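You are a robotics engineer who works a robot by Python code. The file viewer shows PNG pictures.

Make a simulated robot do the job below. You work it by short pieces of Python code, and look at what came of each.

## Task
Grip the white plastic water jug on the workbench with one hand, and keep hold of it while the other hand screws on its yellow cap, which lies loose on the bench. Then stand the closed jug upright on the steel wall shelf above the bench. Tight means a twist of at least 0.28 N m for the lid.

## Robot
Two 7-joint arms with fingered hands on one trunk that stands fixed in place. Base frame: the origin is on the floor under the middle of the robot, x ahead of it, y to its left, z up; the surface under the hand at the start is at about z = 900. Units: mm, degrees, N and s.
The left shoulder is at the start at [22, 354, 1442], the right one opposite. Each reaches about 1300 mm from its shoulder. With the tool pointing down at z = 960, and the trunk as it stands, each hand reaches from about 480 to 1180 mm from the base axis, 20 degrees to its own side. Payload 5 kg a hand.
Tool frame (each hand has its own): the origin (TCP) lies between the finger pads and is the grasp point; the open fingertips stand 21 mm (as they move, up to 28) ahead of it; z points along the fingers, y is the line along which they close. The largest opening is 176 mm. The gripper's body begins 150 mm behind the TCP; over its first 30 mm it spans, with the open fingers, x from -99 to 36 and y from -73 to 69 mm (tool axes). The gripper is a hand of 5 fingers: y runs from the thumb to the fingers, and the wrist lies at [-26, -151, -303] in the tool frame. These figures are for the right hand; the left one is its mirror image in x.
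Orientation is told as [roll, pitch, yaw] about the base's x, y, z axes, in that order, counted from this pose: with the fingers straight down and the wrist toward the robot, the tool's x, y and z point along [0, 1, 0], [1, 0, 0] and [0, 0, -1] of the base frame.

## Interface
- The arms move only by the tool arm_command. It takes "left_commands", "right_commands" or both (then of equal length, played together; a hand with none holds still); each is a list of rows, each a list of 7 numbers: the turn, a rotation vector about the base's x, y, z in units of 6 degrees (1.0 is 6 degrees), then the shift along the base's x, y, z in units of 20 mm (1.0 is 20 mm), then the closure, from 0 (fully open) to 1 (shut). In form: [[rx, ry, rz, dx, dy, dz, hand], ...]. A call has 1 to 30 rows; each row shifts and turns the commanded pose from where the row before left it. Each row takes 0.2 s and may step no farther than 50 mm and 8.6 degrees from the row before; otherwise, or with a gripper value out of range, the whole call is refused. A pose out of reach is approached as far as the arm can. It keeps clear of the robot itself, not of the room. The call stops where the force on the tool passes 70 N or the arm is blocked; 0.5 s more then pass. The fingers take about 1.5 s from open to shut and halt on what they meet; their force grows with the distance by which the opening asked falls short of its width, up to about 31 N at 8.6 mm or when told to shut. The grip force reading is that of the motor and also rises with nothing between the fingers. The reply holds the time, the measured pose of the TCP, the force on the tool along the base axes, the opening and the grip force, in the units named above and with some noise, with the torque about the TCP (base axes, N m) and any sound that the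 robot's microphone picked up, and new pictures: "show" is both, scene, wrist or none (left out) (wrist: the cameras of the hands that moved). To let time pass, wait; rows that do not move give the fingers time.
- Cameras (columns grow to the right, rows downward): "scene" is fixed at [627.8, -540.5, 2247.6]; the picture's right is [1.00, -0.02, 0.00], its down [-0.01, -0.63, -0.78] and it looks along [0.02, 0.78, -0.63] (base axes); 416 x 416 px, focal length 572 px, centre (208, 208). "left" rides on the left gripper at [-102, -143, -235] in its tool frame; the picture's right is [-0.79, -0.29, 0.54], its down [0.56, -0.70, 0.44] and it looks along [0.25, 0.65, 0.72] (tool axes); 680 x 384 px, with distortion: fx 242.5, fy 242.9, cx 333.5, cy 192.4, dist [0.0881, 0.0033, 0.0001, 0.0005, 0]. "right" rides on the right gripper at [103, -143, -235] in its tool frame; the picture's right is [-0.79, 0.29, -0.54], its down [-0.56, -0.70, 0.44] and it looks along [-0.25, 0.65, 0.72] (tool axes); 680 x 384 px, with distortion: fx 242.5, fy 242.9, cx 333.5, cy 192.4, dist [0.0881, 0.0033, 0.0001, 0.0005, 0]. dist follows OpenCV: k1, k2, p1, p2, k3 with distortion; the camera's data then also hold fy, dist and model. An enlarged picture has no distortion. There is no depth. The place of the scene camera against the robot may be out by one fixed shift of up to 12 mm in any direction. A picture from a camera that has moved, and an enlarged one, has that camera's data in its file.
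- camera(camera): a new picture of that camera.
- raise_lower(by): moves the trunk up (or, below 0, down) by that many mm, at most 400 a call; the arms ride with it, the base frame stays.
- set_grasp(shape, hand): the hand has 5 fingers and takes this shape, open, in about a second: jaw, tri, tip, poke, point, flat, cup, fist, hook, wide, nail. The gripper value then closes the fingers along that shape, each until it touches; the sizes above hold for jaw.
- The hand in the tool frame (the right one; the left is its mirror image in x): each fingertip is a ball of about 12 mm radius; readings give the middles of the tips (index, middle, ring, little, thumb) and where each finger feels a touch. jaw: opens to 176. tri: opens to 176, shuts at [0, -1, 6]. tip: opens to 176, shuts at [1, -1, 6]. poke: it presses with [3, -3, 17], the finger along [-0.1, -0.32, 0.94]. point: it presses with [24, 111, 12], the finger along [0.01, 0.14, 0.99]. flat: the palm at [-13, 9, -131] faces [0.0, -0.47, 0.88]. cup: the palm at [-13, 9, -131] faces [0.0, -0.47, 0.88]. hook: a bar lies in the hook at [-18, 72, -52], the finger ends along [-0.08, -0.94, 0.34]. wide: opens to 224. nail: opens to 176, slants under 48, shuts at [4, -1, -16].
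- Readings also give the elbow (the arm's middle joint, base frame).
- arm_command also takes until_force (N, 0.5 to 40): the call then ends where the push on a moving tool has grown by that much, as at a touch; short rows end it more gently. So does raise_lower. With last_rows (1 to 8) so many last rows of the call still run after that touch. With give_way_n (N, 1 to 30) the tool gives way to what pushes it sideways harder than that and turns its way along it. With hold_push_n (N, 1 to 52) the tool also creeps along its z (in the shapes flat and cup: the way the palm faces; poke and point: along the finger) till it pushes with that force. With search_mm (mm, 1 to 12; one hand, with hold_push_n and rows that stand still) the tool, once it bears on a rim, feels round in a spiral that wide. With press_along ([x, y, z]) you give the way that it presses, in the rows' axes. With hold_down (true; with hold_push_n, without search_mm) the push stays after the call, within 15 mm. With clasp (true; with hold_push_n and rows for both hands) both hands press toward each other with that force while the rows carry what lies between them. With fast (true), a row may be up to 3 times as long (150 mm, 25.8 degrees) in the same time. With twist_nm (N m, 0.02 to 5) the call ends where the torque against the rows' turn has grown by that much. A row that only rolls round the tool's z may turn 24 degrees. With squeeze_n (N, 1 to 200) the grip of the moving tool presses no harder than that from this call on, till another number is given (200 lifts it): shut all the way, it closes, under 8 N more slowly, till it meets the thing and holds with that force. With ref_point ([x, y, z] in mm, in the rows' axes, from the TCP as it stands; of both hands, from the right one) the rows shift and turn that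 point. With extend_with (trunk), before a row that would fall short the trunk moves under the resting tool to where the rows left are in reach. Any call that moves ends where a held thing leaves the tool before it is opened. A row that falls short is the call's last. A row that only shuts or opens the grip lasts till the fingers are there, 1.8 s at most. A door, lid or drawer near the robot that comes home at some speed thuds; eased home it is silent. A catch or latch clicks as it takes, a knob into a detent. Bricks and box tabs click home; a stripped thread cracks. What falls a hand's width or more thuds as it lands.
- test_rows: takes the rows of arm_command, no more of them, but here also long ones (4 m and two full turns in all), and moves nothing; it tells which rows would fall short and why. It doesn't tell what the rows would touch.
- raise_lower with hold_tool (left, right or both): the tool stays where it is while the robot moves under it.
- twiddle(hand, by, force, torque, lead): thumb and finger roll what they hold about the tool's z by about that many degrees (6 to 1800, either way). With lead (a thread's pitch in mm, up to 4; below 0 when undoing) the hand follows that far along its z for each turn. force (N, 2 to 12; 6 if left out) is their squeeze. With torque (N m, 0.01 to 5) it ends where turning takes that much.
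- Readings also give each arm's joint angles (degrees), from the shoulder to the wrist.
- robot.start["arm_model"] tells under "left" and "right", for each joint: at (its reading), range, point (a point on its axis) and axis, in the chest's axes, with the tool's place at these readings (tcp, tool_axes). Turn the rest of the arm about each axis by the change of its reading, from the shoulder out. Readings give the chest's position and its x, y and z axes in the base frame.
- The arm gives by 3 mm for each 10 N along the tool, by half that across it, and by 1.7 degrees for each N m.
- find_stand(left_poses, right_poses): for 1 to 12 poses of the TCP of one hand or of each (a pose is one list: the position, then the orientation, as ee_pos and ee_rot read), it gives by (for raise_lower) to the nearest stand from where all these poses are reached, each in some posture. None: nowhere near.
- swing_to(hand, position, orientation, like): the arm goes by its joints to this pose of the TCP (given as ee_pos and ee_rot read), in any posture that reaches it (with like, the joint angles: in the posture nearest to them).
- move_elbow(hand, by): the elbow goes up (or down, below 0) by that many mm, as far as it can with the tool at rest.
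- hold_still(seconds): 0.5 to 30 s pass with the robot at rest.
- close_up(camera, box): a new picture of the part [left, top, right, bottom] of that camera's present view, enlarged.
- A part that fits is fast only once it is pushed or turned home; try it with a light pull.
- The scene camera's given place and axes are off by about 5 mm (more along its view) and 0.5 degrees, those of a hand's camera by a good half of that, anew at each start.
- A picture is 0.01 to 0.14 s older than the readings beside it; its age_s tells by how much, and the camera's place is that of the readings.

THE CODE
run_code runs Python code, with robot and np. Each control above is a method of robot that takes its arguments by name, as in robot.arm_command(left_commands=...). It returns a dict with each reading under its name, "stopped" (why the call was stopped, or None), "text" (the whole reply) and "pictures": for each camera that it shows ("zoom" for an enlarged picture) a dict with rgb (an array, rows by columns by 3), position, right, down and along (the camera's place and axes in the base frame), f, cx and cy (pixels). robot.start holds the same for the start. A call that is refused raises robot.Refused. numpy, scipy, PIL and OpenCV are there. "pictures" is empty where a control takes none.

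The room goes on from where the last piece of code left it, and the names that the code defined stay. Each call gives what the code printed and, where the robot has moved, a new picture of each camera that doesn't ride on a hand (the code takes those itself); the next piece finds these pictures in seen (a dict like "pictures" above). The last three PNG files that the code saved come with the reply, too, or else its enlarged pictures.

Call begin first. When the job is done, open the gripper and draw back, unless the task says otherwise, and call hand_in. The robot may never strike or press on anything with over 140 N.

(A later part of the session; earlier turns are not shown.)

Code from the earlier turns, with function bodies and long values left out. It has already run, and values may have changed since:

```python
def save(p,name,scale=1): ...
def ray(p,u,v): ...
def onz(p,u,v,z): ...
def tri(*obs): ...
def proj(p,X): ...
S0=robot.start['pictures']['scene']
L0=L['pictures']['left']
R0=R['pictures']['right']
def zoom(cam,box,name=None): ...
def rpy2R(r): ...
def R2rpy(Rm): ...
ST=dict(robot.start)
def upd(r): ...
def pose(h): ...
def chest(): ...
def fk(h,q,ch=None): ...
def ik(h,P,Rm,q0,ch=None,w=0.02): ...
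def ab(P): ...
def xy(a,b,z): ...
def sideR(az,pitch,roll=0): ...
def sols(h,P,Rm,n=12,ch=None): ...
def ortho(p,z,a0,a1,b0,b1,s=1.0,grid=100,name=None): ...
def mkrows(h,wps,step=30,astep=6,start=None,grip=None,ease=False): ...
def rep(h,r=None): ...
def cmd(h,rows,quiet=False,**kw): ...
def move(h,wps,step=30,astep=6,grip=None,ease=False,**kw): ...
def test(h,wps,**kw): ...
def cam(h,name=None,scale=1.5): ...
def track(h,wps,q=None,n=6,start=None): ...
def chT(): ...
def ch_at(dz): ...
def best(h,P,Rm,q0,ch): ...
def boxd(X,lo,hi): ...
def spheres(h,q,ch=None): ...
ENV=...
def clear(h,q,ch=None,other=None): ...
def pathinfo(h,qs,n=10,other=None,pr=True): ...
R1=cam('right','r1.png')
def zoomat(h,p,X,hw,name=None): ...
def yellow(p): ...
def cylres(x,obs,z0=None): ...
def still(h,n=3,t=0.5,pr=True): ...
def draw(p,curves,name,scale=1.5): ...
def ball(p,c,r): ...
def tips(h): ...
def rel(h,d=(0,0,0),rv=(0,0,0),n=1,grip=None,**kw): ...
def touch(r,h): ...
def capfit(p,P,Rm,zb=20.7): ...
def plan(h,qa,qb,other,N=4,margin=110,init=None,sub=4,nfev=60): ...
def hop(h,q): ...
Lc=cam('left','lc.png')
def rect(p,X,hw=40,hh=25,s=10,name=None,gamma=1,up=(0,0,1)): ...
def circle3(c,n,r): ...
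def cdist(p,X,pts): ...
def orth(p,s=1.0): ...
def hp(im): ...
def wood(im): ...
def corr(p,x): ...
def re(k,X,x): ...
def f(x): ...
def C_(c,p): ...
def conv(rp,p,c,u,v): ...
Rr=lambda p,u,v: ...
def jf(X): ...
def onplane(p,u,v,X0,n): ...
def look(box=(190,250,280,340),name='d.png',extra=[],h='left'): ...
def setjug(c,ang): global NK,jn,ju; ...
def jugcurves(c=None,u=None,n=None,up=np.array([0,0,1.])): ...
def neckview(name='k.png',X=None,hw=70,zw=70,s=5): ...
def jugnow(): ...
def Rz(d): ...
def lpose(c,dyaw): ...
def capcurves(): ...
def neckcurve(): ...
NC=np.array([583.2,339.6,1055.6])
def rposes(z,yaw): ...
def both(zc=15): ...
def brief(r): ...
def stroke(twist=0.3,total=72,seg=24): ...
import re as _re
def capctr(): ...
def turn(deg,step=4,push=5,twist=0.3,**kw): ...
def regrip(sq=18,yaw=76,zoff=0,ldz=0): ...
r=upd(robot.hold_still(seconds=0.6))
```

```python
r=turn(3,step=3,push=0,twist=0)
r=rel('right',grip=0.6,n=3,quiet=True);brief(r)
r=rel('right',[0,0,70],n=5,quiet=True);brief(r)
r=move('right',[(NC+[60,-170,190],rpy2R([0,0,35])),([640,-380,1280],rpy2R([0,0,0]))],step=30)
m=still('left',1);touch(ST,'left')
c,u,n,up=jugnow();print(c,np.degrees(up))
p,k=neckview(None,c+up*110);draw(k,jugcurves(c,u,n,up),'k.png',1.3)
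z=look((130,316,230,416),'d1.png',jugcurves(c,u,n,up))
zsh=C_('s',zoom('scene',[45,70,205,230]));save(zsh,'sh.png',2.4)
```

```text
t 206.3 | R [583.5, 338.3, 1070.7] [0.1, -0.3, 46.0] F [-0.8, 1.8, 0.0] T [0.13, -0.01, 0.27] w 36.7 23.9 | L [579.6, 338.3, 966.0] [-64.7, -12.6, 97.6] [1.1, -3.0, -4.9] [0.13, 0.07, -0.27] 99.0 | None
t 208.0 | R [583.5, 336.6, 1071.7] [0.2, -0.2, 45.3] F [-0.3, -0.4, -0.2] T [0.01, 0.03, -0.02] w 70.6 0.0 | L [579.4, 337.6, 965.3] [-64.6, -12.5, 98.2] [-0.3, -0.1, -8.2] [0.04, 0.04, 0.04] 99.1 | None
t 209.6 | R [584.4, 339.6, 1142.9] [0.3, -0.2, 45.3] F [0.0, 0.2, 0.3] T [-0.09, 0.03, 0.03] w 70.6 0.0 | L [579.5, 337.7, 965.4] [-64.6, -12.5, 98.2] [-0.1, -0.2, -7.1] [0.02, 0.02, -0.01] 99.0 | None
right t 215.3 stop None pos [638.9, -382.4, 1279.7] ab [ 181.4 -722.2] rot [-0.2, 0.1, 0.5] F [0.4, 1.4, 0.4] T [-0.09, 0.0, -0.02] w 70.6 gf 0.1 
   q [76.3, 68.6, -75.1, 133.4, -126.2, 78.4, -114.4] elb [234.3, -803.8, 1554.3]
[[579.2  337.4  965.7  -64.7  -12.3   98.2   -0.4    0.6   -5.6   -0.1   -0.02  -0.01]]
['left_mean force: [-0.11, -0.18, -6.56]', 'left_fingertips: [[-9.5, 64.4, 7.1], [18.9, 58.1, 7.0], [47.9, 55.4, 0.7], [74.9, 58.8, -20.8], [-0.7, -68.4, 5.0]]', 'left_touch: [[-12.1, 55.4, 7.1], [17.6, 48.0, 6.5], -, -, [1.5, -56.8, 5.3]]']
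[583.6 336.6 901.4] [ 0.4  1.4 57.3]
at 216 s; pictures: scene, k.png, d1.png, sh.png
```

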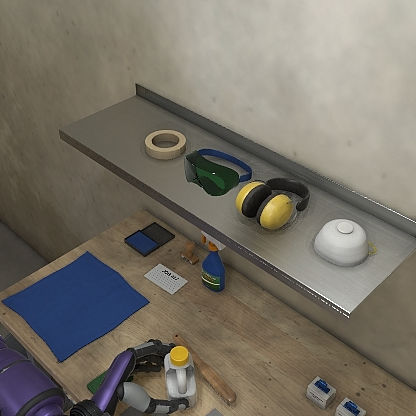

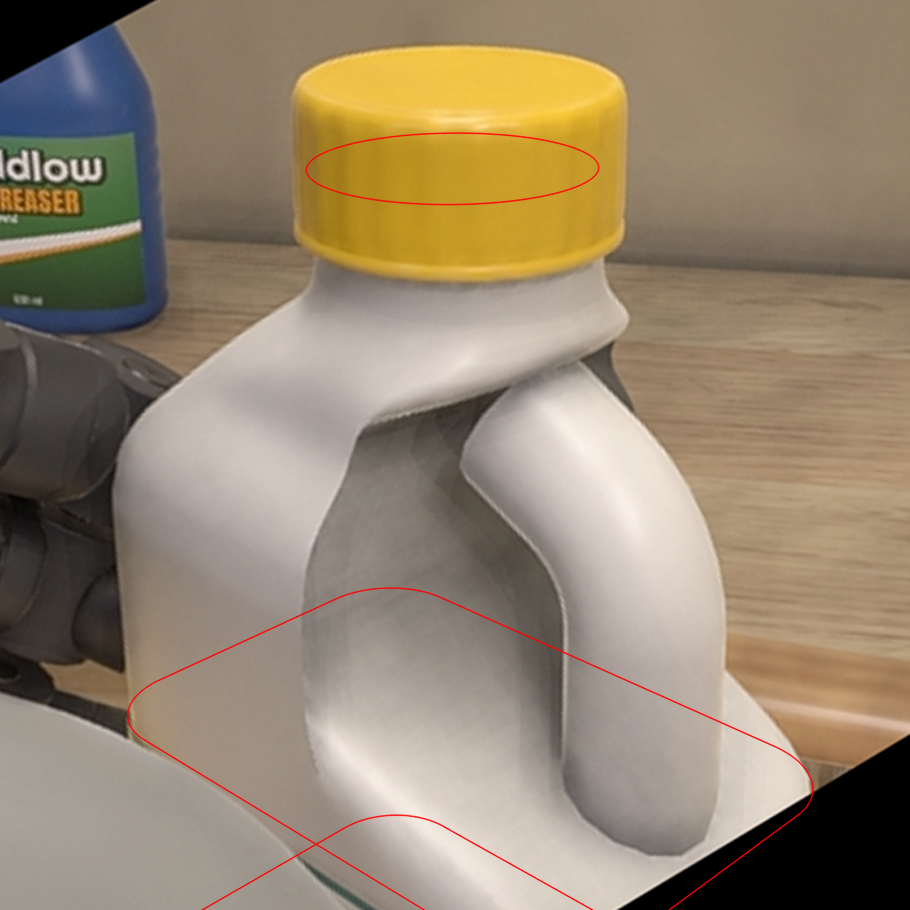

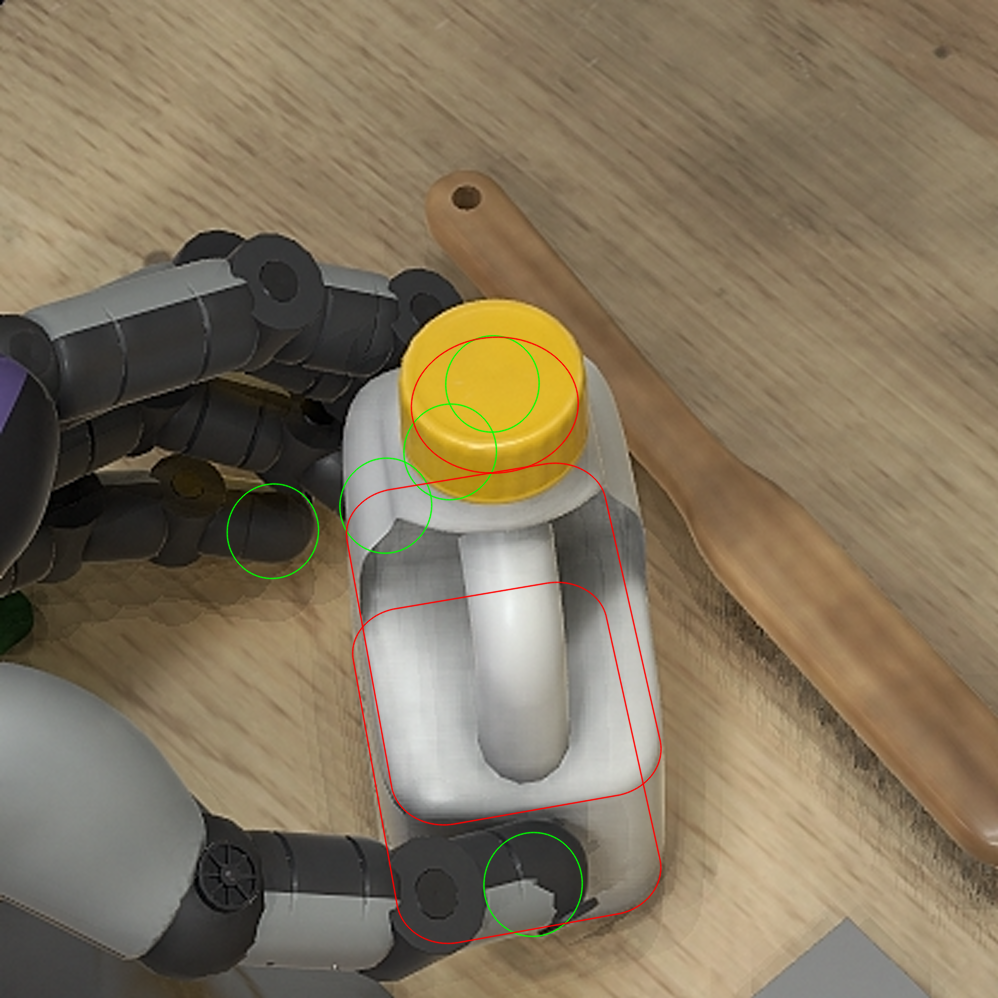

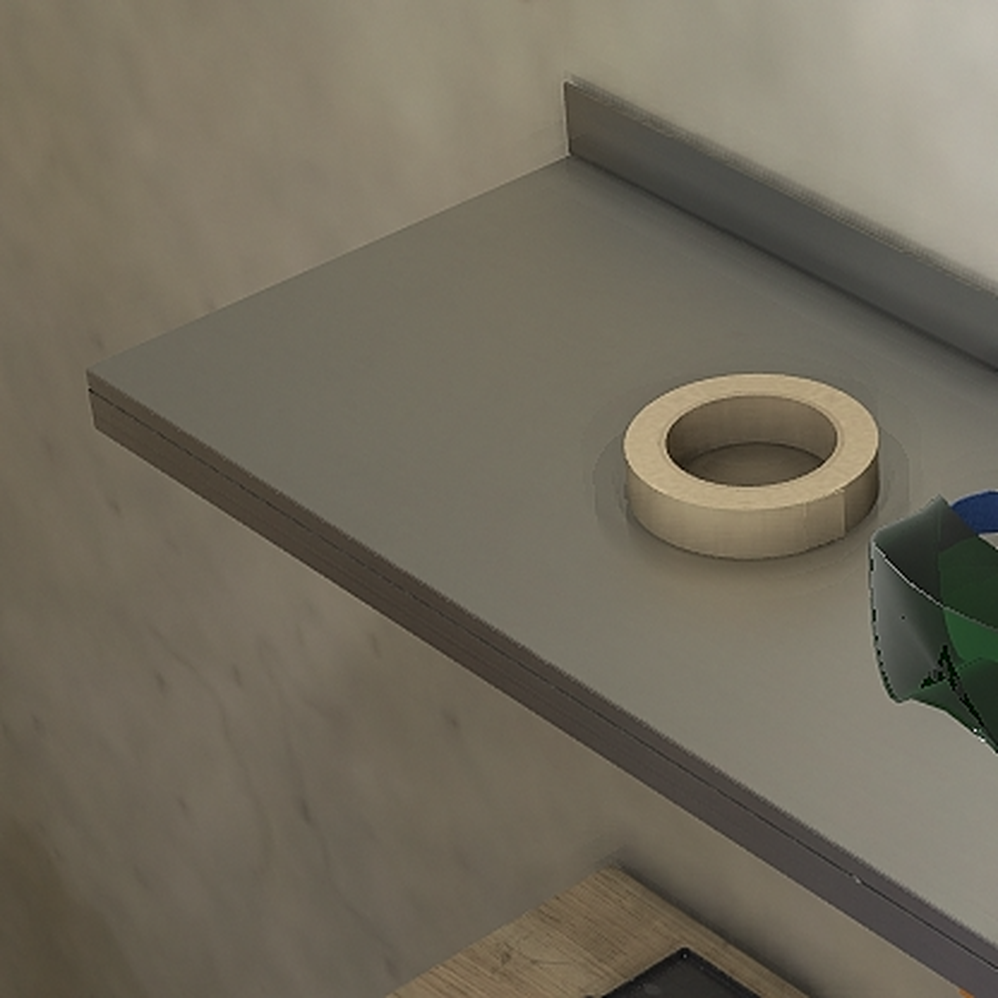

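```python
Sc,Rc0,Lc0=C_('s',S0),C_('r',R0),C_('l',L0)
X,e=tri((Sc,874/2.5,785/2.5),(Rc0,442/1.5,186/1.5),(C_('r',R1),661/1.5,155/1.5),(C_('l',Lc),781/1.5,190/1.5));print('FR corner',ab(X),e)
X,e=tri((zsh,751/2.4,441/2.4),(Lc0,551/1.5,412/1.5));print('tape top',ab(X),e)
for zz in(1365,1372):
    print(zz,[ab(onz(zsh,u_/2.4,v_/2.4,zz)) for u_,v_ in[(88,371),(570,155),(997,372),(997,945),(751,560),(628,505)]])
print(ST['chest position'],ST['trunk travel left (down, up)'])
def path_eval(wps,dz=0,q0=None,n=3,pr=True):
    q=np.array(ST['left_joint angles'] if q0 is None else q0);ch=ch_at(dz);prev=None
    for c_,az in wps:
        seq=[(np.array(c_),az)] if prev is None else [(prev[0]+(np.array(c_)-prev[0])*t,prev[1]+(az-prev[1])*t) for t in np.arange(1,n+1)/n]
        for cc,aa in seq:
            P,Rm=lpose(cc,aa-42);q,e=best('left',P,Rm,q,ch);pts=fk('left',q,ch)[2];d=clear('left',q,ch)
            print(ab(cc),round(aa),'e',round(e),q,'elb',pts[3],'wr',ab(pts[5]),{k:round(v) for k,v in d.items() if v<100})
        prev=(np.array(c_),az)
ENV['items']=([850,-470,1370],[1110,255,1470])
print('left route');path_eval([(xy(655,-172,990),15),(xy(720,150,1000),50),(xy(680,480,1080),100),(xy(680,480,1420),105),(xy(900,390,1410),85),(xy(930,385,1372),75)])
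print('right route');path_eval([(xy(655,-172,990),15),(xy(680,-330,1100),5),(xy(680,-330,1520),5),(xy(920,-100,1530),30),(xy(930,385,1530),65),(xy(930,385,1372),65)])
```

```text
FR corner [ 802.5 -516.1 1377.9] [1.3, 1.9, 1.9, 0.9]
tape top [ 941.2  177.4 1407.6] [3.4, 3.4]
1365 [array([ 810.2,  497.8, 1365. ]), array([1111.7,  501.8, 1365. ]), array([1114.1,  191.4, 1365. ]), array([ 813., -104., 1365.]), array([ 924.1,  157. , 1365. ]), array([ 914.8,  228.8, 1365. ])]
1372 [array([ 804.3,  487.3, 1372. ]), array([1103.5,  491.3, 1372. ]), array([1105.8,  183.3, 1372. ]), array([ 807.1, -109.8, 1372. ]), array([ 917.3,  149.1, 1372. ]), array([ 908.1,  220.4, 1372. ])]
[22.3, -0.3, 1592.1] [-750.0, 51.0]
left route
[ 655. -172.  990.] 15 e 0 [-16.4   2.5 -30.6 112.3  94.9  82.2 -33.8] elb [ -76.4  356.7 1105.9] wr [ 319.3 -139.8 1118.6] {'body': -19}
[676.7 -64.7 993.3] 27 e 0 [-21.2   0.8 -23.8 115.8  92.9  86.  -32.1] elb [-114.7  346.  1116.9] wr [ 341.4 -101.  1121.9] {'body': 0}
[698.3  42.7 996.7] 38 e 0 [-24.4  -1.  -15.7 118.7  93.1  89.  -30.8] elb [-139.1  335.  1126. ] wr [ 377.3  -60.7 1125.2] {'body': 28}
[ 720.  150. 1000.] 50 e 0 [-25.7  -2.8  -6.2 120.5  95.2  91.2 -30.3] elb [-148.   324.9 1130. ] wr [ 426.5  -16.2 1128.6] {'body': 64}
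[ 706.7  260.  1026.7] 67 e 0 [-24.3  -7.4   3.7 123.6  94.5  97.2 -32.8] elb [-135.4  291.2 1128.4] wr [ 473.2   16.7 1155.2] {'body': 36}
[ 693.3  370.  1053.3] 83 e 0 [-19.5 -10.9  17.4 125.1  94.7 100.9 -36.9] elb [ -96.6  269.6 1118.7] wr [ 539.4   69.9 1181.9] {'body': 15}
[ 680.  480. 1080.] 100 e 0 [ -9.8 -13.   35.7 123.9  93.6 100.4 -42.3] elb [ -20.   262.1 1104.1] wr [ 618.7  148.4 1208.6] {'shelf': 51, 'body': 7}
[ 680.   480.  1193.3] 102 e 0 [ -2.1 -12.1  37.9 133.5  87.4  99.3 -58.5] elb [  45.1  271.3 1098.6] wr [ 628.4  146.7 1321.9] {'shelf': 44, 'items': 93, 'body': 16}
[ 680.   480.  1306.7] 103 e 0 [  9.9  -9.   39.5 140.   80.2  95.4 -75.7] elb [ 147.6  298.8 1106.2] wr [ 638.2  145.4 1435.2] {'shelf': 23, 'items': 96, 'body': 44}
[ 680.  480. 1420.] 105 e 0 [ 25.2  -4.   39.1 142.7  72.8  89.  -91.8] elb [ 274.1  342.2 1149.2] wr [ 648.   144.3 1548.6] {'shelf': 74}
[ 753.3  450.  1416.7] 98 e 0 [ 26.6  -3.3  36.9 137.5  76.7  88.4 -89.9] elb [ 285.1  346.6 1155. ] wr [ 682.5  120.3 1545.2] {'shelf': 63, 'items': 89}
[ 826.7  420.  1413.3] 92 e 0 [ 28.2  -2.3  35.6 132.2  81.3  86.9 -88.2] elb [ 297.6  354.8 1162.2] wr [ 718.   100.7 1541.9] {'shelf': 60, 'items': 35}
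[ 900.  390. 1410.] 85 e 0 [ 29.9  -0.9  34.9 126.7  86.5  84.7 -86.6] elb [ 310.9  366.5 1170.5] wr [ 755.    85.5 1538.6] {'shelf': 53, 'items': 2}
[ 910.   388.3 1397.3] 82 e 0 [ 27.5  -0.5  35.  127.8  90.7  84.1 -86.8] elb [ 292.4  369.8 1159.4] wr [ 747.5   92.8 1525.9] {'shelf': 39, 'items': -9}
[ 920.   386.7 1384.7] 78 e 0 [ 25.   -0.1  35.3 128.7  95.1  83.3 -86.8] elb [ 273.1  373.8 1149. ] wr [ 740.6  101.1 1513.2] {'shelf': 27, 'items': -13}
[ 930.  385. 1372.] 75 e 0 [ 22.4   0.4  35.6 129.6  99.5  82.5 -86.7] elb [ 253.1  378.5 1139.3] wr [ 734.3  110.3 1500.6] {'shelf': 14, 'items': -12}
right route
[ 655. -172.  990.] 15 e 0 [-16.4   2.5 -30.6 112.3  94.9  82.2 -33.8] elb [ -76.4  356.7 1105.9] wr [ 319.3 -139.8 1118.6] {'body': -19}
[ 663.3 -224.7 1026.7] 12 e 0 [-11.6   1.9 -32.4 113.3  97.5  81.8 -39.7] elb [ -35.7  350.4 1097.8] wr [ 330.1 -173.  1155.2] {'body': -9}
[ 671.7 -277.3 1063.3] 8 e 0 [ -6.3   1.2 -34.  113.5 100.6  81.6 -45.1] elb [   9.8  343.2 1092.9] wr [ 342.  -206.3 1191.9] {'body': 0}
[ 680. -330. 1100.] 5 e 0 [ -0.6   0.3 -35.3 113.1 104.3  81.7 -50.1] elb [  59.2  335.4 1092.4] wr [ 355.  -240.  1228.6] {'body': 8}
[ 680. -330. 1240.] 5 e 0 [  6.1  -3.3 -35.7 123.9 106.4  87.6 -67.6] elb [ 116.7  303.1 1100. ] wr [ 355.  -240.  1368.5] {'shelf': 29, 'items': 90, 'body': 13}
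[ 680. -330. 1380.] 5 e 0 [ 18.2  -8.6 -35.5 129.9 107.6  95.6 -85. ] elb [ 216.6  258.  1133.2] wr [ 355.  -240.  1508.5] {'shelf': 58, 'items': 84, 'body': 25}
[ 680. -330. 1520.] 5 e 0 [  35.   -14.1  -32.9  130.5  108.   104.4 -100.5] elb [ 336.6  212.6 1213.3] wr [ 355.  -240.1 1648.5] {}
[ 760.  -253.3 1523.3] 13 e 0 [  35.5  -11.   -23.8  131.9  107.6  101.9 -102.7] elb [ 346.5  243.5 1210.9] wr [ 425.4 -211.5 1651.9] {'items': 94}
[ 840.  -176.7 1526.7] 22 e 0 [  36.7   -7.9  -13.9  131.   108.3   98.6 -103.5] elb [ 359.4  276.3 1213.3] wr [ 502.8 -183.7 1655.2] {'items': 78}
[ 920. -100. 1530.] 30 e 0 [  38.6   -4.8   -3.8  127.6  109.1   94.6 -102.8] elb [ 374.9  309.2 1221.5] wr [ 587.4 -155.9 1658.6] {'items': 80}
[ 923.3   61.7 1530. ] 42 e 0 [  37.2   -2.9    6.5  134.8  105.7   92.1 -108.9] elb [ 366.6  332.7 1212.1] wr [ 608.9  -60.3 1658.6] {'items': 80}
[ 926.7  223.3 1530. ] 53 e 0 [  37.8    0.2   20.4  138.4  106.3   87.3 -113.4] elb [ 369.6  368.4 1214.4] wr [ 643.5   40.3 1658.6] {'items': 85}
[ 930.  385. 1530.] 65 e 0 [  40.9    4.6   36.5  137.   109.    79.9 -116.1] elb [ 383.3  415.1 1231.7] wr [ 689.7  148.5 1658.6] {'items': 90}
[ 930.   385.  1477.3] 65 e 0 [  32.7    3.7   37.5  137.7  111.    80.3 -109. ] elb [ 328.4  407.7 1185.7] wr [ 689.7  148.5 1605.9] {'items': 43}
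[ 930.   385.  1424.7] 65 e 0 [  24.6    2.8   37.8  137.5  112.4   80.7 -101. ] elb [ 268.3  400.6 1148.5] wr [ 689.6  148.5 1553.2] {'shelf': 67, 'items': 6}
[ 930.  385. 1372.] 65 e 0 [ 16.8   2.1  37.5 136.4 113.5  80.9 -92.5] elb [ 207.   394.4 1121.6] wr [ 689.6  148.5 1500.6] {'shelf': 14, 'items': -2}
at 216 s; pictures: none, as the robot has not moved
```

```python
def lp(a,b,z,az): return lpose(xy(a,b,z),az-42)
route=[lp(655,-175,980,14),lp(660,-320,1100,5),lp(660,-320,1545,5),lp(860,-60,1545,35),lp(900,375,1545,62),lp(915,375,1378,60)]
test('left',route,step=100,astep=10)
r=rel('left',n=3,squeeze_n=29);touch(r,'left')
r=rel('left',[0,0,20],n=5)
r=move('left',route[:1],step=12,ease=True)
c,u,n,up=jugnow();p,k=neckview(None,c+up*110);draw(k,jugcurves(c,u,n,up),'k.png',1.3);touch(r,'left')
```

```text
19 every row is in reach
left fingertips at the last pose, as now bent (base frame): [[336.0, 953.0, 1463.0], [329.0, 943.0, 1436.0], [316.0, 931.0, 1412.0], [292.0, 910.0, 1399.0], [435.0, 874.0, 1423.0]]
left t 216.5 stop None pos [579.3, 337.4, 965.5] ab [ 648.2 -171. ] rot [-64.7, -12.4, 98.2] F [-0.5, -0.3, -7.0] T [-0.03, -0.02, -0.01] w 98.6 gf 29.5 
   q [-7.5, 14.3, -44.0, 101.9, 106.5, 95.1, -20.4] elb [-20.1, 448.9, 1101.5]
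['left_mean force: [-0.41, 0.02, -6.15]', 'left_fingertips: [[-9.5, 64.4, 7.1], [20.1, 58.0, 6.9], [47.9, 55.4, 0.7], [74.9, 58.8, -20.8], [-0.7, -68.4, 5.0]]', 'left_touch: [[-12.6, 55.1, 7.5], [17.4, 49.5, 6.4], -, -, [2.6, -56.5, 5.3]]', "left joints allow a turn about the tool's z of: [180.0, -100.0]"]
left t 218.0 stop None pos [579.0, 338.1, 984.3] ab [ 648.5 -170.3] rot [-64.6, -12.5, 98.2] F [-0.1, 0.2, -8.7] T [0.03, 0.04, 0.03] w 98.9 gf 28.7 
   q [-7.7, 14.4, -43.7, 104.6, 106.3, 95.5, -23.0] elb [-19.2, 454.0, 1106.9]
left t 220.2 stop None pos [580.9, 338.7, 1044.9] ab [ 650.3 -171.3] rot [-65.3, -13.6, 98.2] F [0.2, 0.8, -7.8] T [0.03, 0.05, 0.05] w 98.9 gf 29.3 
   q [-7.1, 15.3, -44.0, 111.6, 105.3, 97.8, -29.9] elb [-10.3, 460.4, 1103.8]
['left_fingertips: [[-9.5, 64.4, 7.1], [20.1, 58.0, 6.9], [47.9, 55.4, 0.7], [74.9, 58.8, -20.8], [1.0, -67.7, 5.5]]', 'left_touch: [[-10.7, 54.2, 7.5], [17.6, 48.9, 6.4], -, -, [3.4, -56.8, 5.0]]', "left joints allow a turn about the tool's z of: [170.0, -110.0]"]
at 220 s; pictures: scene, k.png
```

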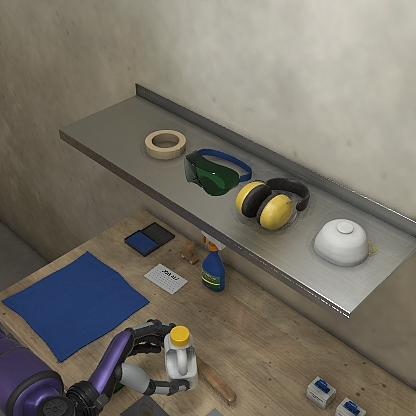

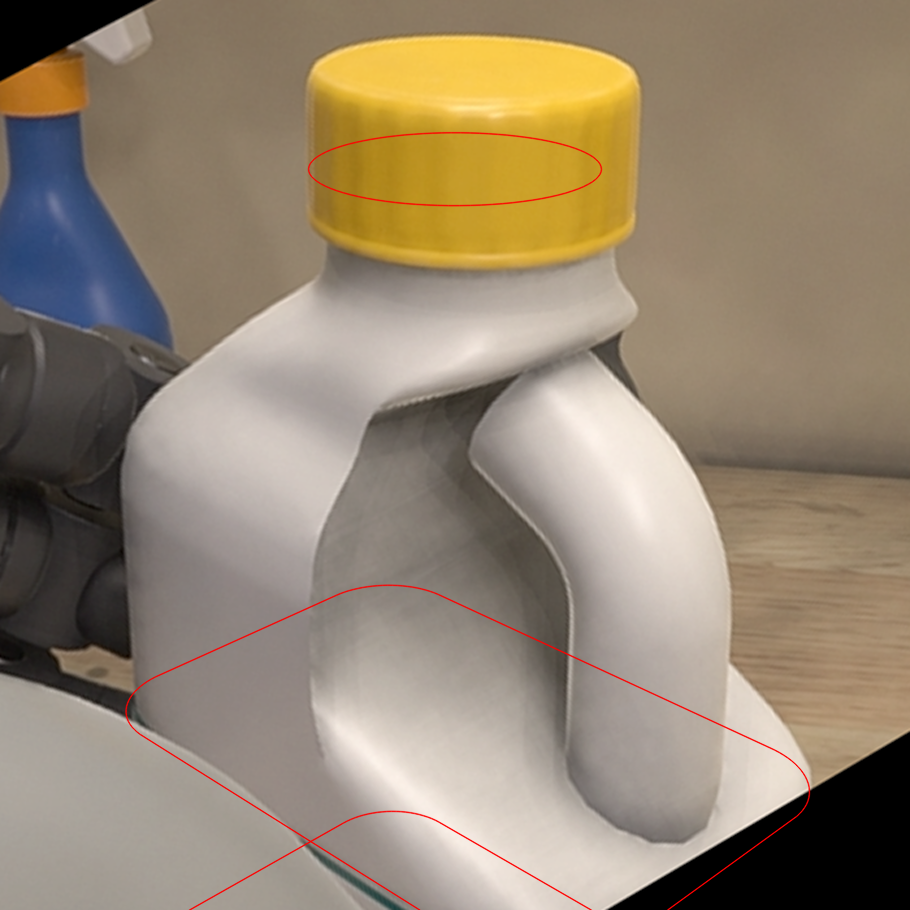

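```python
r=move('left',route[1:2],step=25,astep=4,ease=True)
if not r['stopped']:
    r=move('left',route[2:3],step=26,astep=4,ease=True)
touch(r,'left')
c,u,n,up=jugnow();print(ab(c),np.degrees(up));Lv=C_('l',cam('left'));draw(Lv,jugcurves(c,u,n,up),'lv.png')
```

```text
left t 223.2 stop None pos [690.2, 240.9, 1164.6] ab [ 658.4 -317.7] rot [-65.6, -13.3, 89.1] F [1.1, 0.7, -7.7] T [-0.07, 0.1, -0.11] w 98.4 gf 29.1 
   q [5.4, 9.2, -45.7, 114.6, 109.9, 94.4, -46.1] elb [94.5, 407.5, 1099.5]
left t 229.4 stop None pos [687.7, 240.5, 1609.6] ab [ 656.3 -316.2] rot [-65.5, -13.6, 89.0] F [0.5, 0.1, -7.9] T [-0.01, 0.07, -0.01] w 98.4 gf 29.2 
   q [43.5, -7.9, -38.5, 132.1, 110.7, 116.8, -101.0] elb [378.2, 263.9, 1258.7]
['left_fingertips: [[-9.4, 64.4, 6.5], [20.1, 58.0, 6.9], [47.9, 55.4, 0.7], [74.9, 58.8, -20.8], [0.6, -66.5, 5.1]]', 'left_touch: [[-11.2, 55.5, 6.5], [16.9, 49.0, 5.7], -, -, [3.1, -56.9, 4.7]]', "left joints allow a turn about the tool's z of: [50.0, -10.0]"]
[ 659.9 -319.8 1545.3] [-0.2  0.  57.3]
at 229 s; pictures: scene, lv.png
```

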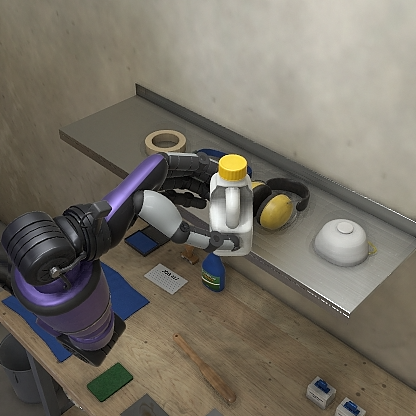

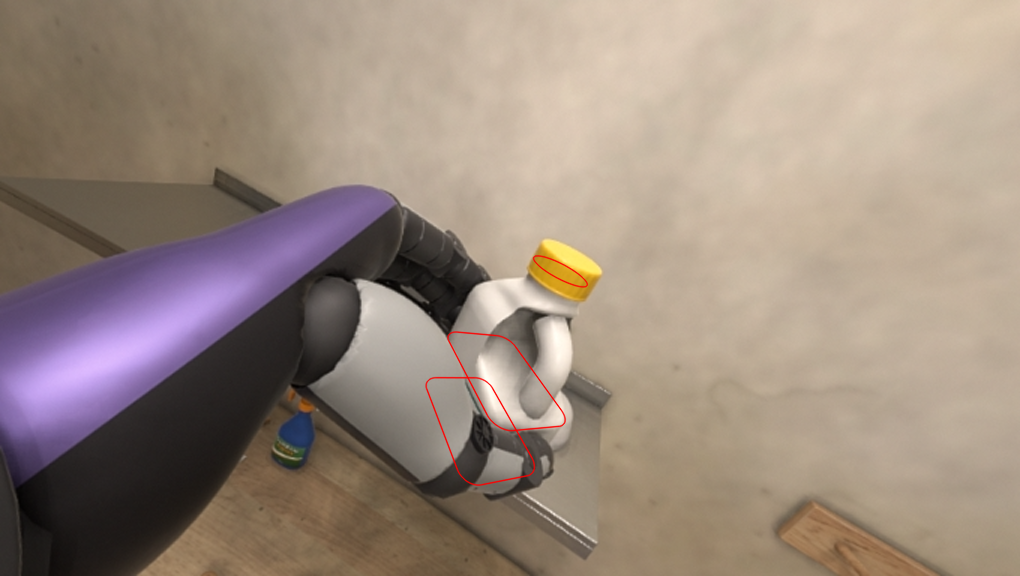

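```python
r=move('left',route[3:4],step=26,astep=4,ease=True)
print(clear('left',ST['left_joint angles']))
if not r['stopped']:
    r=move('left',[lp(915,375,1530,62)],step=28,astep=4,ease=True)
print({k:round(v) for k,v in clear('left',ST['left_joint angles']).items()},ab(ST['left_elbow']))
touch(r,'left')
c,u,n,up=jugnow();print(ab(c),np.degrees(up));Lv=C_('l',cam('left'))
shelfc=[(np.array([xy(800,-516,1376),xy(800,484,1376),xy(1098,484,1376),xy(1098,-516,1376)]),(0,255,255))]
sh2=[(np.array([xy(a_,b_,1376) for a_,b_ in [(800,b) for b in range(0,485,11)]+[(a,484) for a in range(800,1099,10)]+[(1098,b) for b in range(484,0,-11)]]),(0,255,255))]
draw(Lv,jugcurves(c,u,n,up)+sh2,'lv.png')
z=look((30,20,210,200),'d1.png',jugcurves(c,u,n,up)+shelfc+[(jugcurves(np.r_[c[:2],1370],u,n,up)[0][0],(255,255,0))])
```

```text
left t 234.0 stop None pos [644.2, 565.4, 1609.9] ab [855.3 -55.7] rot [-64.9, -13.9, 118.9] F [-0.1, 0.2, -7.5] T [-0.01, 0.0, 0.05] w 98.3 gf 28.8 
   q [41.0, 4.0, -13.6, 133.2, 104.1, 110.4, -106.0] elb [374.2, 377.5, 1237.6]
{'shelf': np.float64(171.70428931485847), 'items': np.float64(100.34697540281171), 'wall': np.float64(195.3476157462303), 'bench': np.float64(249.36288311609064), 'deg': np.float64(340.41230517874254), 'body': np.float64(235.46932584077473)}
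left t 239.0 stop None pos [379.8, 906.4, 1592.6] ab [909.5 372.4] rot [-65.5, -13.7, 146.3] F [-0.5, 0.5, -9.3] T [0.01, 0.04, 0.04] w 98.2 gf 28.9 
   q [32.7, 14.7, 30.8, 140.8, 114.9, 93.9, -113.8] elb [303.6, 499.3, 1207.2]
{'shelf': 107, 'items': 87, 'wall': 154, 'bench': 218, 'deg': 304, 'body': 286} [ 567.7  138.4 1207.2]
['left_fingertips: [[-8.5, 63.2, 7.4], [20.1, 58.0, 6.9], [47.9, 55.4, 0.7], [74.9, 58.8, -20.8], [1.1, -68.1, 5.5]]', 'left_touch: [[-11.4, 53.9, 6.6], [17.0, 49.5, 6.4], -, -, [2.0, -57.5, 4.7]]', "left joints allow a turn about the tool's z of: [20.0, -220.0]"]
[ 914.4  373.5 1528.3] [-0.  -0.2 57.3]
code14:7: RuntimeWarning: invalid value encountered in cast
  else: cv2.polylines(im,[np.round(uv*16).astype(np.int32)],True,col,1,cv2.LINE_AA,4)
at 239 s; pictures: scene, lv.png, d1.png
```

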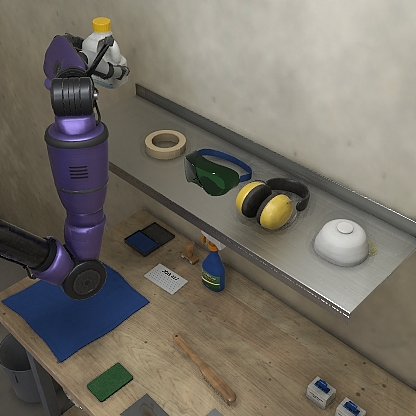

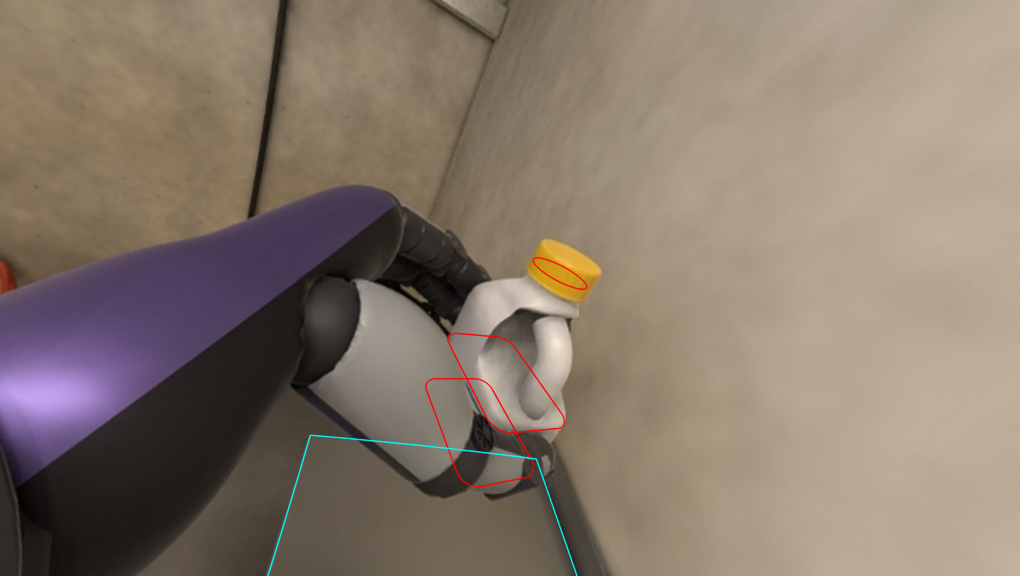

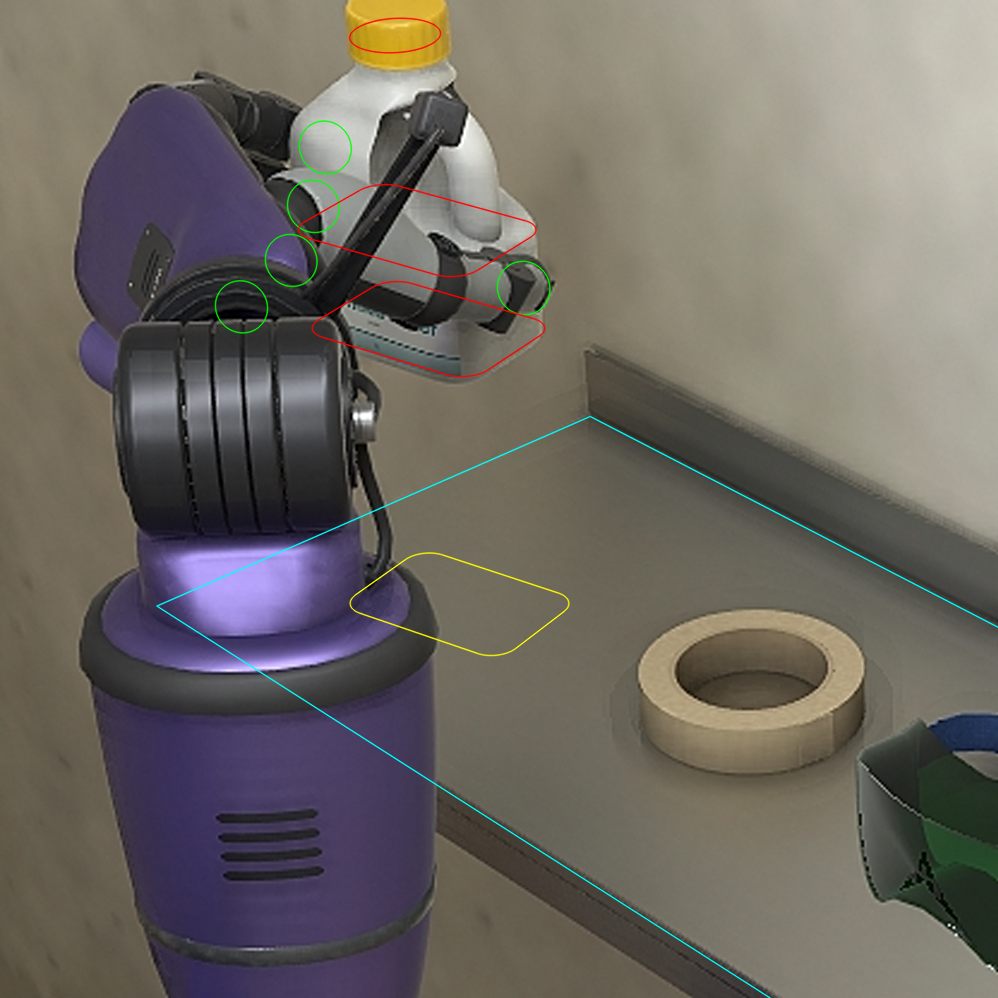

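```python
test('left',[lp(920,372,1376,63),lp(865,355,1400,63),lp(840,345,1560,63),lp(760,0,1600,45)],step=60,astep=10)
r=move('left',[lp(920,372,1398,63)],step=12,astep=4,ease=True)
print({k:round(v) for k,v in clear('left',ST['left_joint angles']).items()},ab(ST['left_elbow']))
still('left',1)
c,u,n,up=jugnow();print(ab(c),np.degrees(up))
p,k=neckview(None,c+up*90,hw=95,zw=90,s=4);draw(k,jugcurves(c,u,n,up),'k.png',1.2)
z=look((50,40,190,180),'d1.png',jugcurves(c,u,n,up)+shelfc)
```

```text
14 left hand would fall short: row 6, 7, 8, 9, 10 (row 6: joint 4 at its end (1 is at the shoulder); short by 28.0 mm and 0.0 degrees; another posture of the arm reaches the last pose; with extend_with the robot looks for a place from which the rows are in reach)
left fingertips at the last pose, as now bent (base frame): [[505.0, 587.0, 1685.0], [495.0, 581.0, 1658.0], [480.0, 572.0, 1635.0], [451.0, 558.0, 1622.0], [579.0, 486.0, 1646.0]]
left t 243.4 stop None pos [384.5, 909.3, 1464.3] ab [914.9 371.1] rot [-65.1, -13.5, 146.9] F [-0.1, 0.2, -8.0] T [-0.02, 0.03, -0.02] w 97.5 gf 28.9 
   q [13.1, 11.7, 31.7, 139.5, 117.5, 93.1, -93.0] elb [159.5, 474.3, 1125.3]
{'shelf': 44, 'items': -10, 'wall': 145, 'bench': 140, 'deg': 229, 'body': 221} [ 448.2  222.6 1125.3]
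[[ 384.4   909.2  1464.4   -65.1   -13.5   146.9    -0.5    -0.3    -8.8    -0.03    0.02   -0.01]]
[ 919.3  372.  1400.1] [ 0.   0.2 57.3]
at 244 s; pictures: scene, k.png, d1.png
```

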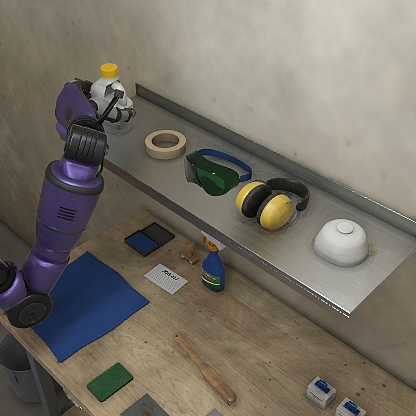

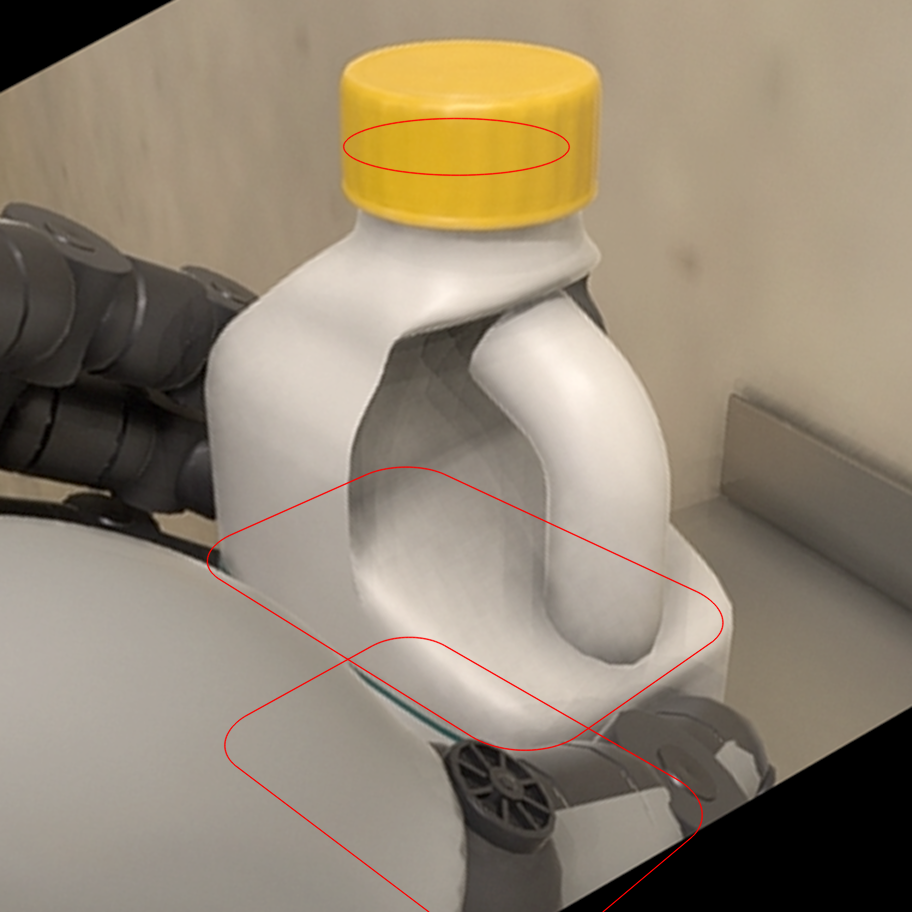

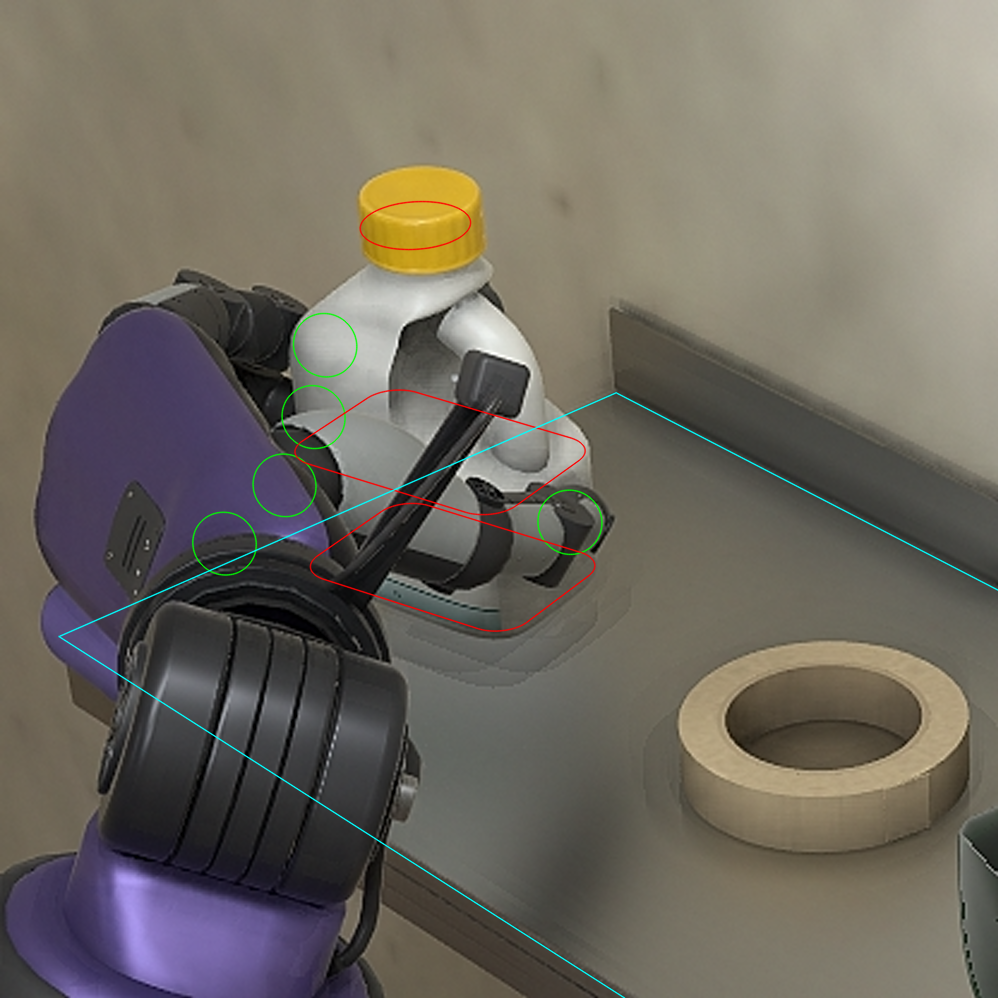

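```python
test('left',[lp(945,372,1376,63),lp(900,358,1400,63),lp(900,358,1590,63),lp(860,0,1600,40)],step=60,astep=10)
r=move('left',[lp(945,372,1392,63)],step=8,astep=4,ease=True)
r=rel('left',[0,0,-24],n=24,until_force=4)
m=still('left',1,1.0);touch(ST,'left');print(ab(jugnow()[0]))
```

```text
12 every row is in reach
left fingertips at the last pose, as now bent (base frame): [[580.0, 662.0, 1684.0], [570.0, 656.0, 1657.0], [554.0, 647.0, 1633.0], [524.0, 636.0, 1620.0], [646.0, 555.0, 1646.0]]
left t 245.5 stop None pos [404.0, 927.9, 1454.9] ab [941.8 370.5] rot [-65.4, -13.8, 147.6] F [0.1, -0.3, -9.0] T [0.0, 0.02, 0.0] w 97.6 gf 29.0 
   q [13.5, 12.1, 31.8, 135.6, 117.2, 91.4, -90.2] elb [165.4, 477.9, 1128.6]
left t 248.4 stop stopped in row 12 (left hand): the force on the tool changed by as much as was asked; the commanded pose now lies on the row's line, as far along as the tool got pos [404.2, 926.9, 1447.7] ab [941.2 369.6] rot [-65.3, -13.8, 147.6] F [0.3, 0.4, -7.9] T [-0.04, -0.01, 0.04] w 97.9 gf 28.5 
   q [12.4, 11.9, 31.8, 135.6, 117.4, 91.4, -88.9] elb [154.5, 476.1, 1123.7]
[[ 403.5   927.1  1445.7   -65.4   -13.6   147.4    -0.2     1.1    -6.     -0.08    0.01    0.01]]
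['left_mean force: [0.19, 0.21, -6.61]', 'left_fingertips: [[-10.0, 64.7, 7.1], [18.2, 57.7, 7.0], [47.9, 55.4, 0.7], [74.9, 58.8, -20.8], [0.0, -67.1, 4.9]]', 'left_touch: [[-12.1, 55.0, 7.8], [16.9, 49.5, 6.9], -, -, [1.4, -57.3, 5.1]]']
[ 945.7  371.4 1381.4]
at 249 s; pictures: scene
```

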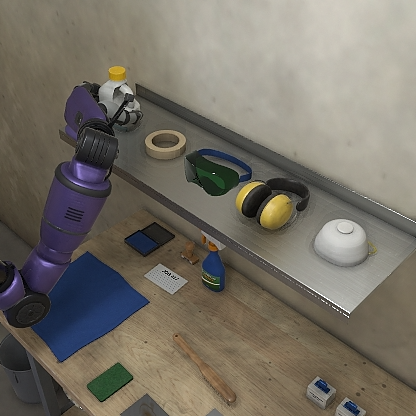

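```python
for i in range(7):
    r=rel('left',[0,0,-1],n=1,quiet=True);r=upd(robot.hold_still(seconds=0.6))
    print(r['left_ee_pos'],r['left_ee_rot'],r['left_mean force'],r['left_torque'])
    if r['left_mean force'][2]>-1.0: break
touch(r,'left')
c,u,n,up=jugnow()
z=look((60,45,190,175),'d1.png',jugcurves(c,u,n,up))
```

```text
[403.5, 927.1, 1445.7] [-65.3, -13.8, 147.5] [0.07, 0.33, -5.69] [-0.08, -0.04, 0.01]
[403.9, 927.7, 1446.1] [-65.4, -13.5, 147.5] [-0.72, 1.54, -2.44] [-0.13, -0.14, 0.03]
[404.1, 928.2, 1445.1] [-65.4, -13.5, 147.8] [-0.02, 2.72, 0.63] [-0.16, -0.2, 0.06]
['left_mean force: [-0.02, 2.72, 0.63]', 'left_fingertips: [[-10.0, 64.7, 7.1], [20.2, 58.7, 6.9], [47.9, 55.4, 0.7], [74.9, 58.8, -20.8], [-1.0, -67.2, 5.8]]', 'left_touch: [[-11.8, 55.4, 7.3], [16.8, 50.3, 6.7], -, -, [1.0, -55.2, 6.3]]']
at 252 s; pictures: scene, d1.png
```

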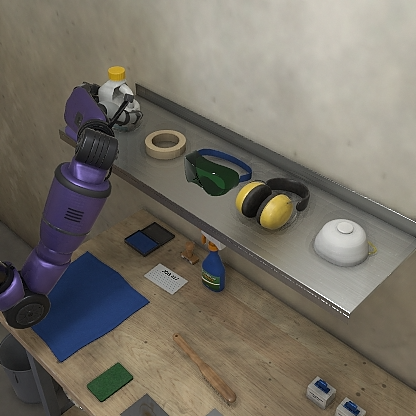

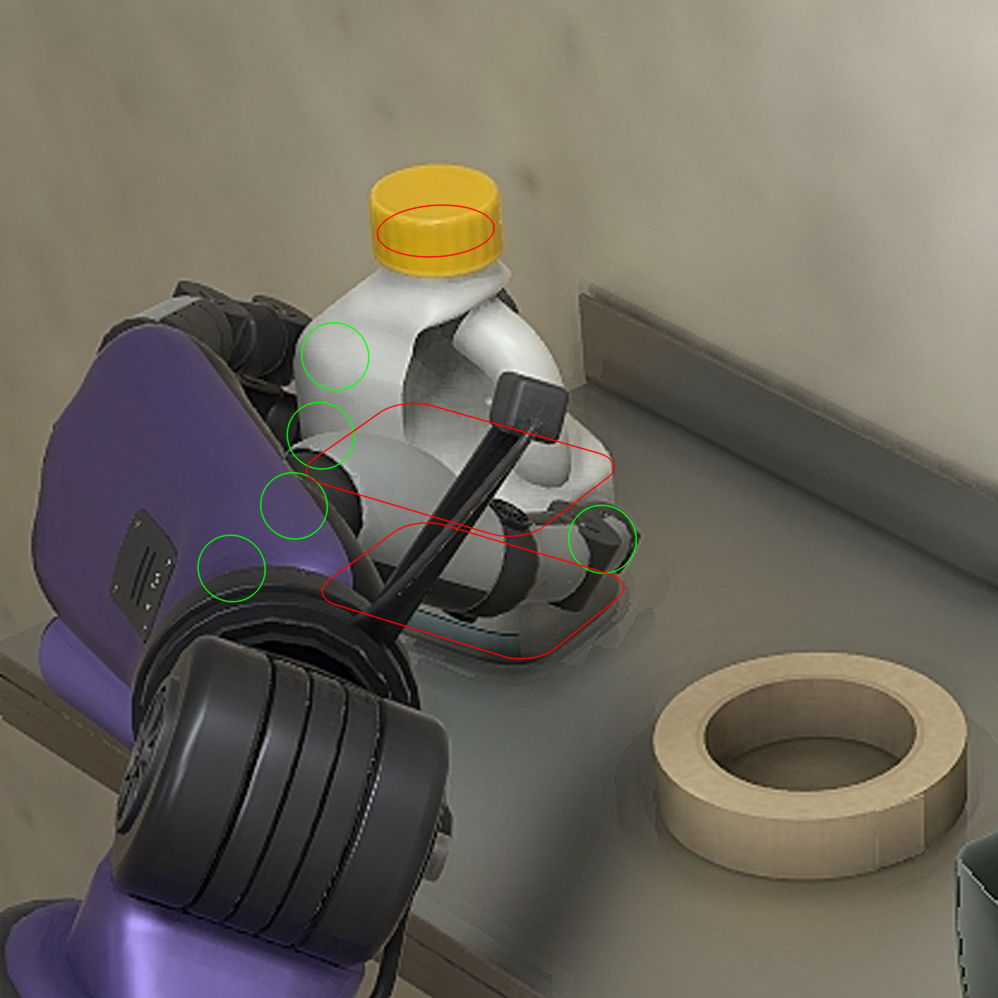

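```python
r=rel('left',n=3,squeeze_n=6)
r=rel('left',grip=0.34,n=2)
r=rel('left',grip=0.16,n=2);touch(r,'left')
z=look((60,45,190,175),'d1.png',jugcurves(c,u,n,up))
p,k=neckview(None,c+up*90,hw=95,zw=90,s=4);draw(k,jugcurves(c,u,n,up),'k.png',1.2)
```

```text
left t 253.5 stop None pos [403.8, 927.9, 1445.5] ab [941.7 370.6] rot [-65.5, -13.4, 147.8] F [-0.8, 2.4, 1.7] T [-0.08, -0.24, 0.05] w 102.8 gf 6.7 
   q [12.4, 11.7, 31.9, 135.6, 117.4, 91.2, -88.5] elb [154.0, 474.2, 1125.9]
left t 255.9 stop None pos [404.9, 924.2, 1450.3] ab [939.8 367.2] rot [-65.6, -13.2, 147.8] F [-1.2, 0.2, -0.7] T [-0.01, 0.01, -0.03] w 113.8 gf 0.0 
   q [13.0, 11.8, 31.7, 135.7, 117.1, 91.6, -88.9] elb [159.5, 474.9, 1128.8]
left t 256.9 stop None pos [404.9, 924.2, 1450.3] ab [939.8 367.2] rot [-65.6, -13.1, 147.7] F [0.3, -0.3, 0.0] T [0.0, 0.0, 0.02] w 146.7 gf 0.0 
   q [13.0, 11.8, 31.7, 135.7, 117.1, 91.6, -89.0] elb [159.5, 474.9, 1128.8]
['left_mean force: [0.09, -0.17, -0.18]', 'left_fingertips: [[-11.2, 85.5, 6.7], [19.6, 86.3, 7.8], [48.0, 87.3, 1.0], [73.8, 85.5, -26.5], [-0.1, -87.7, 4.4]]', "left joints allow a turn about the tool's z of: [120.0, -270.0]"]
at 257 s; pictures: scene, d1.png, k.png
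```

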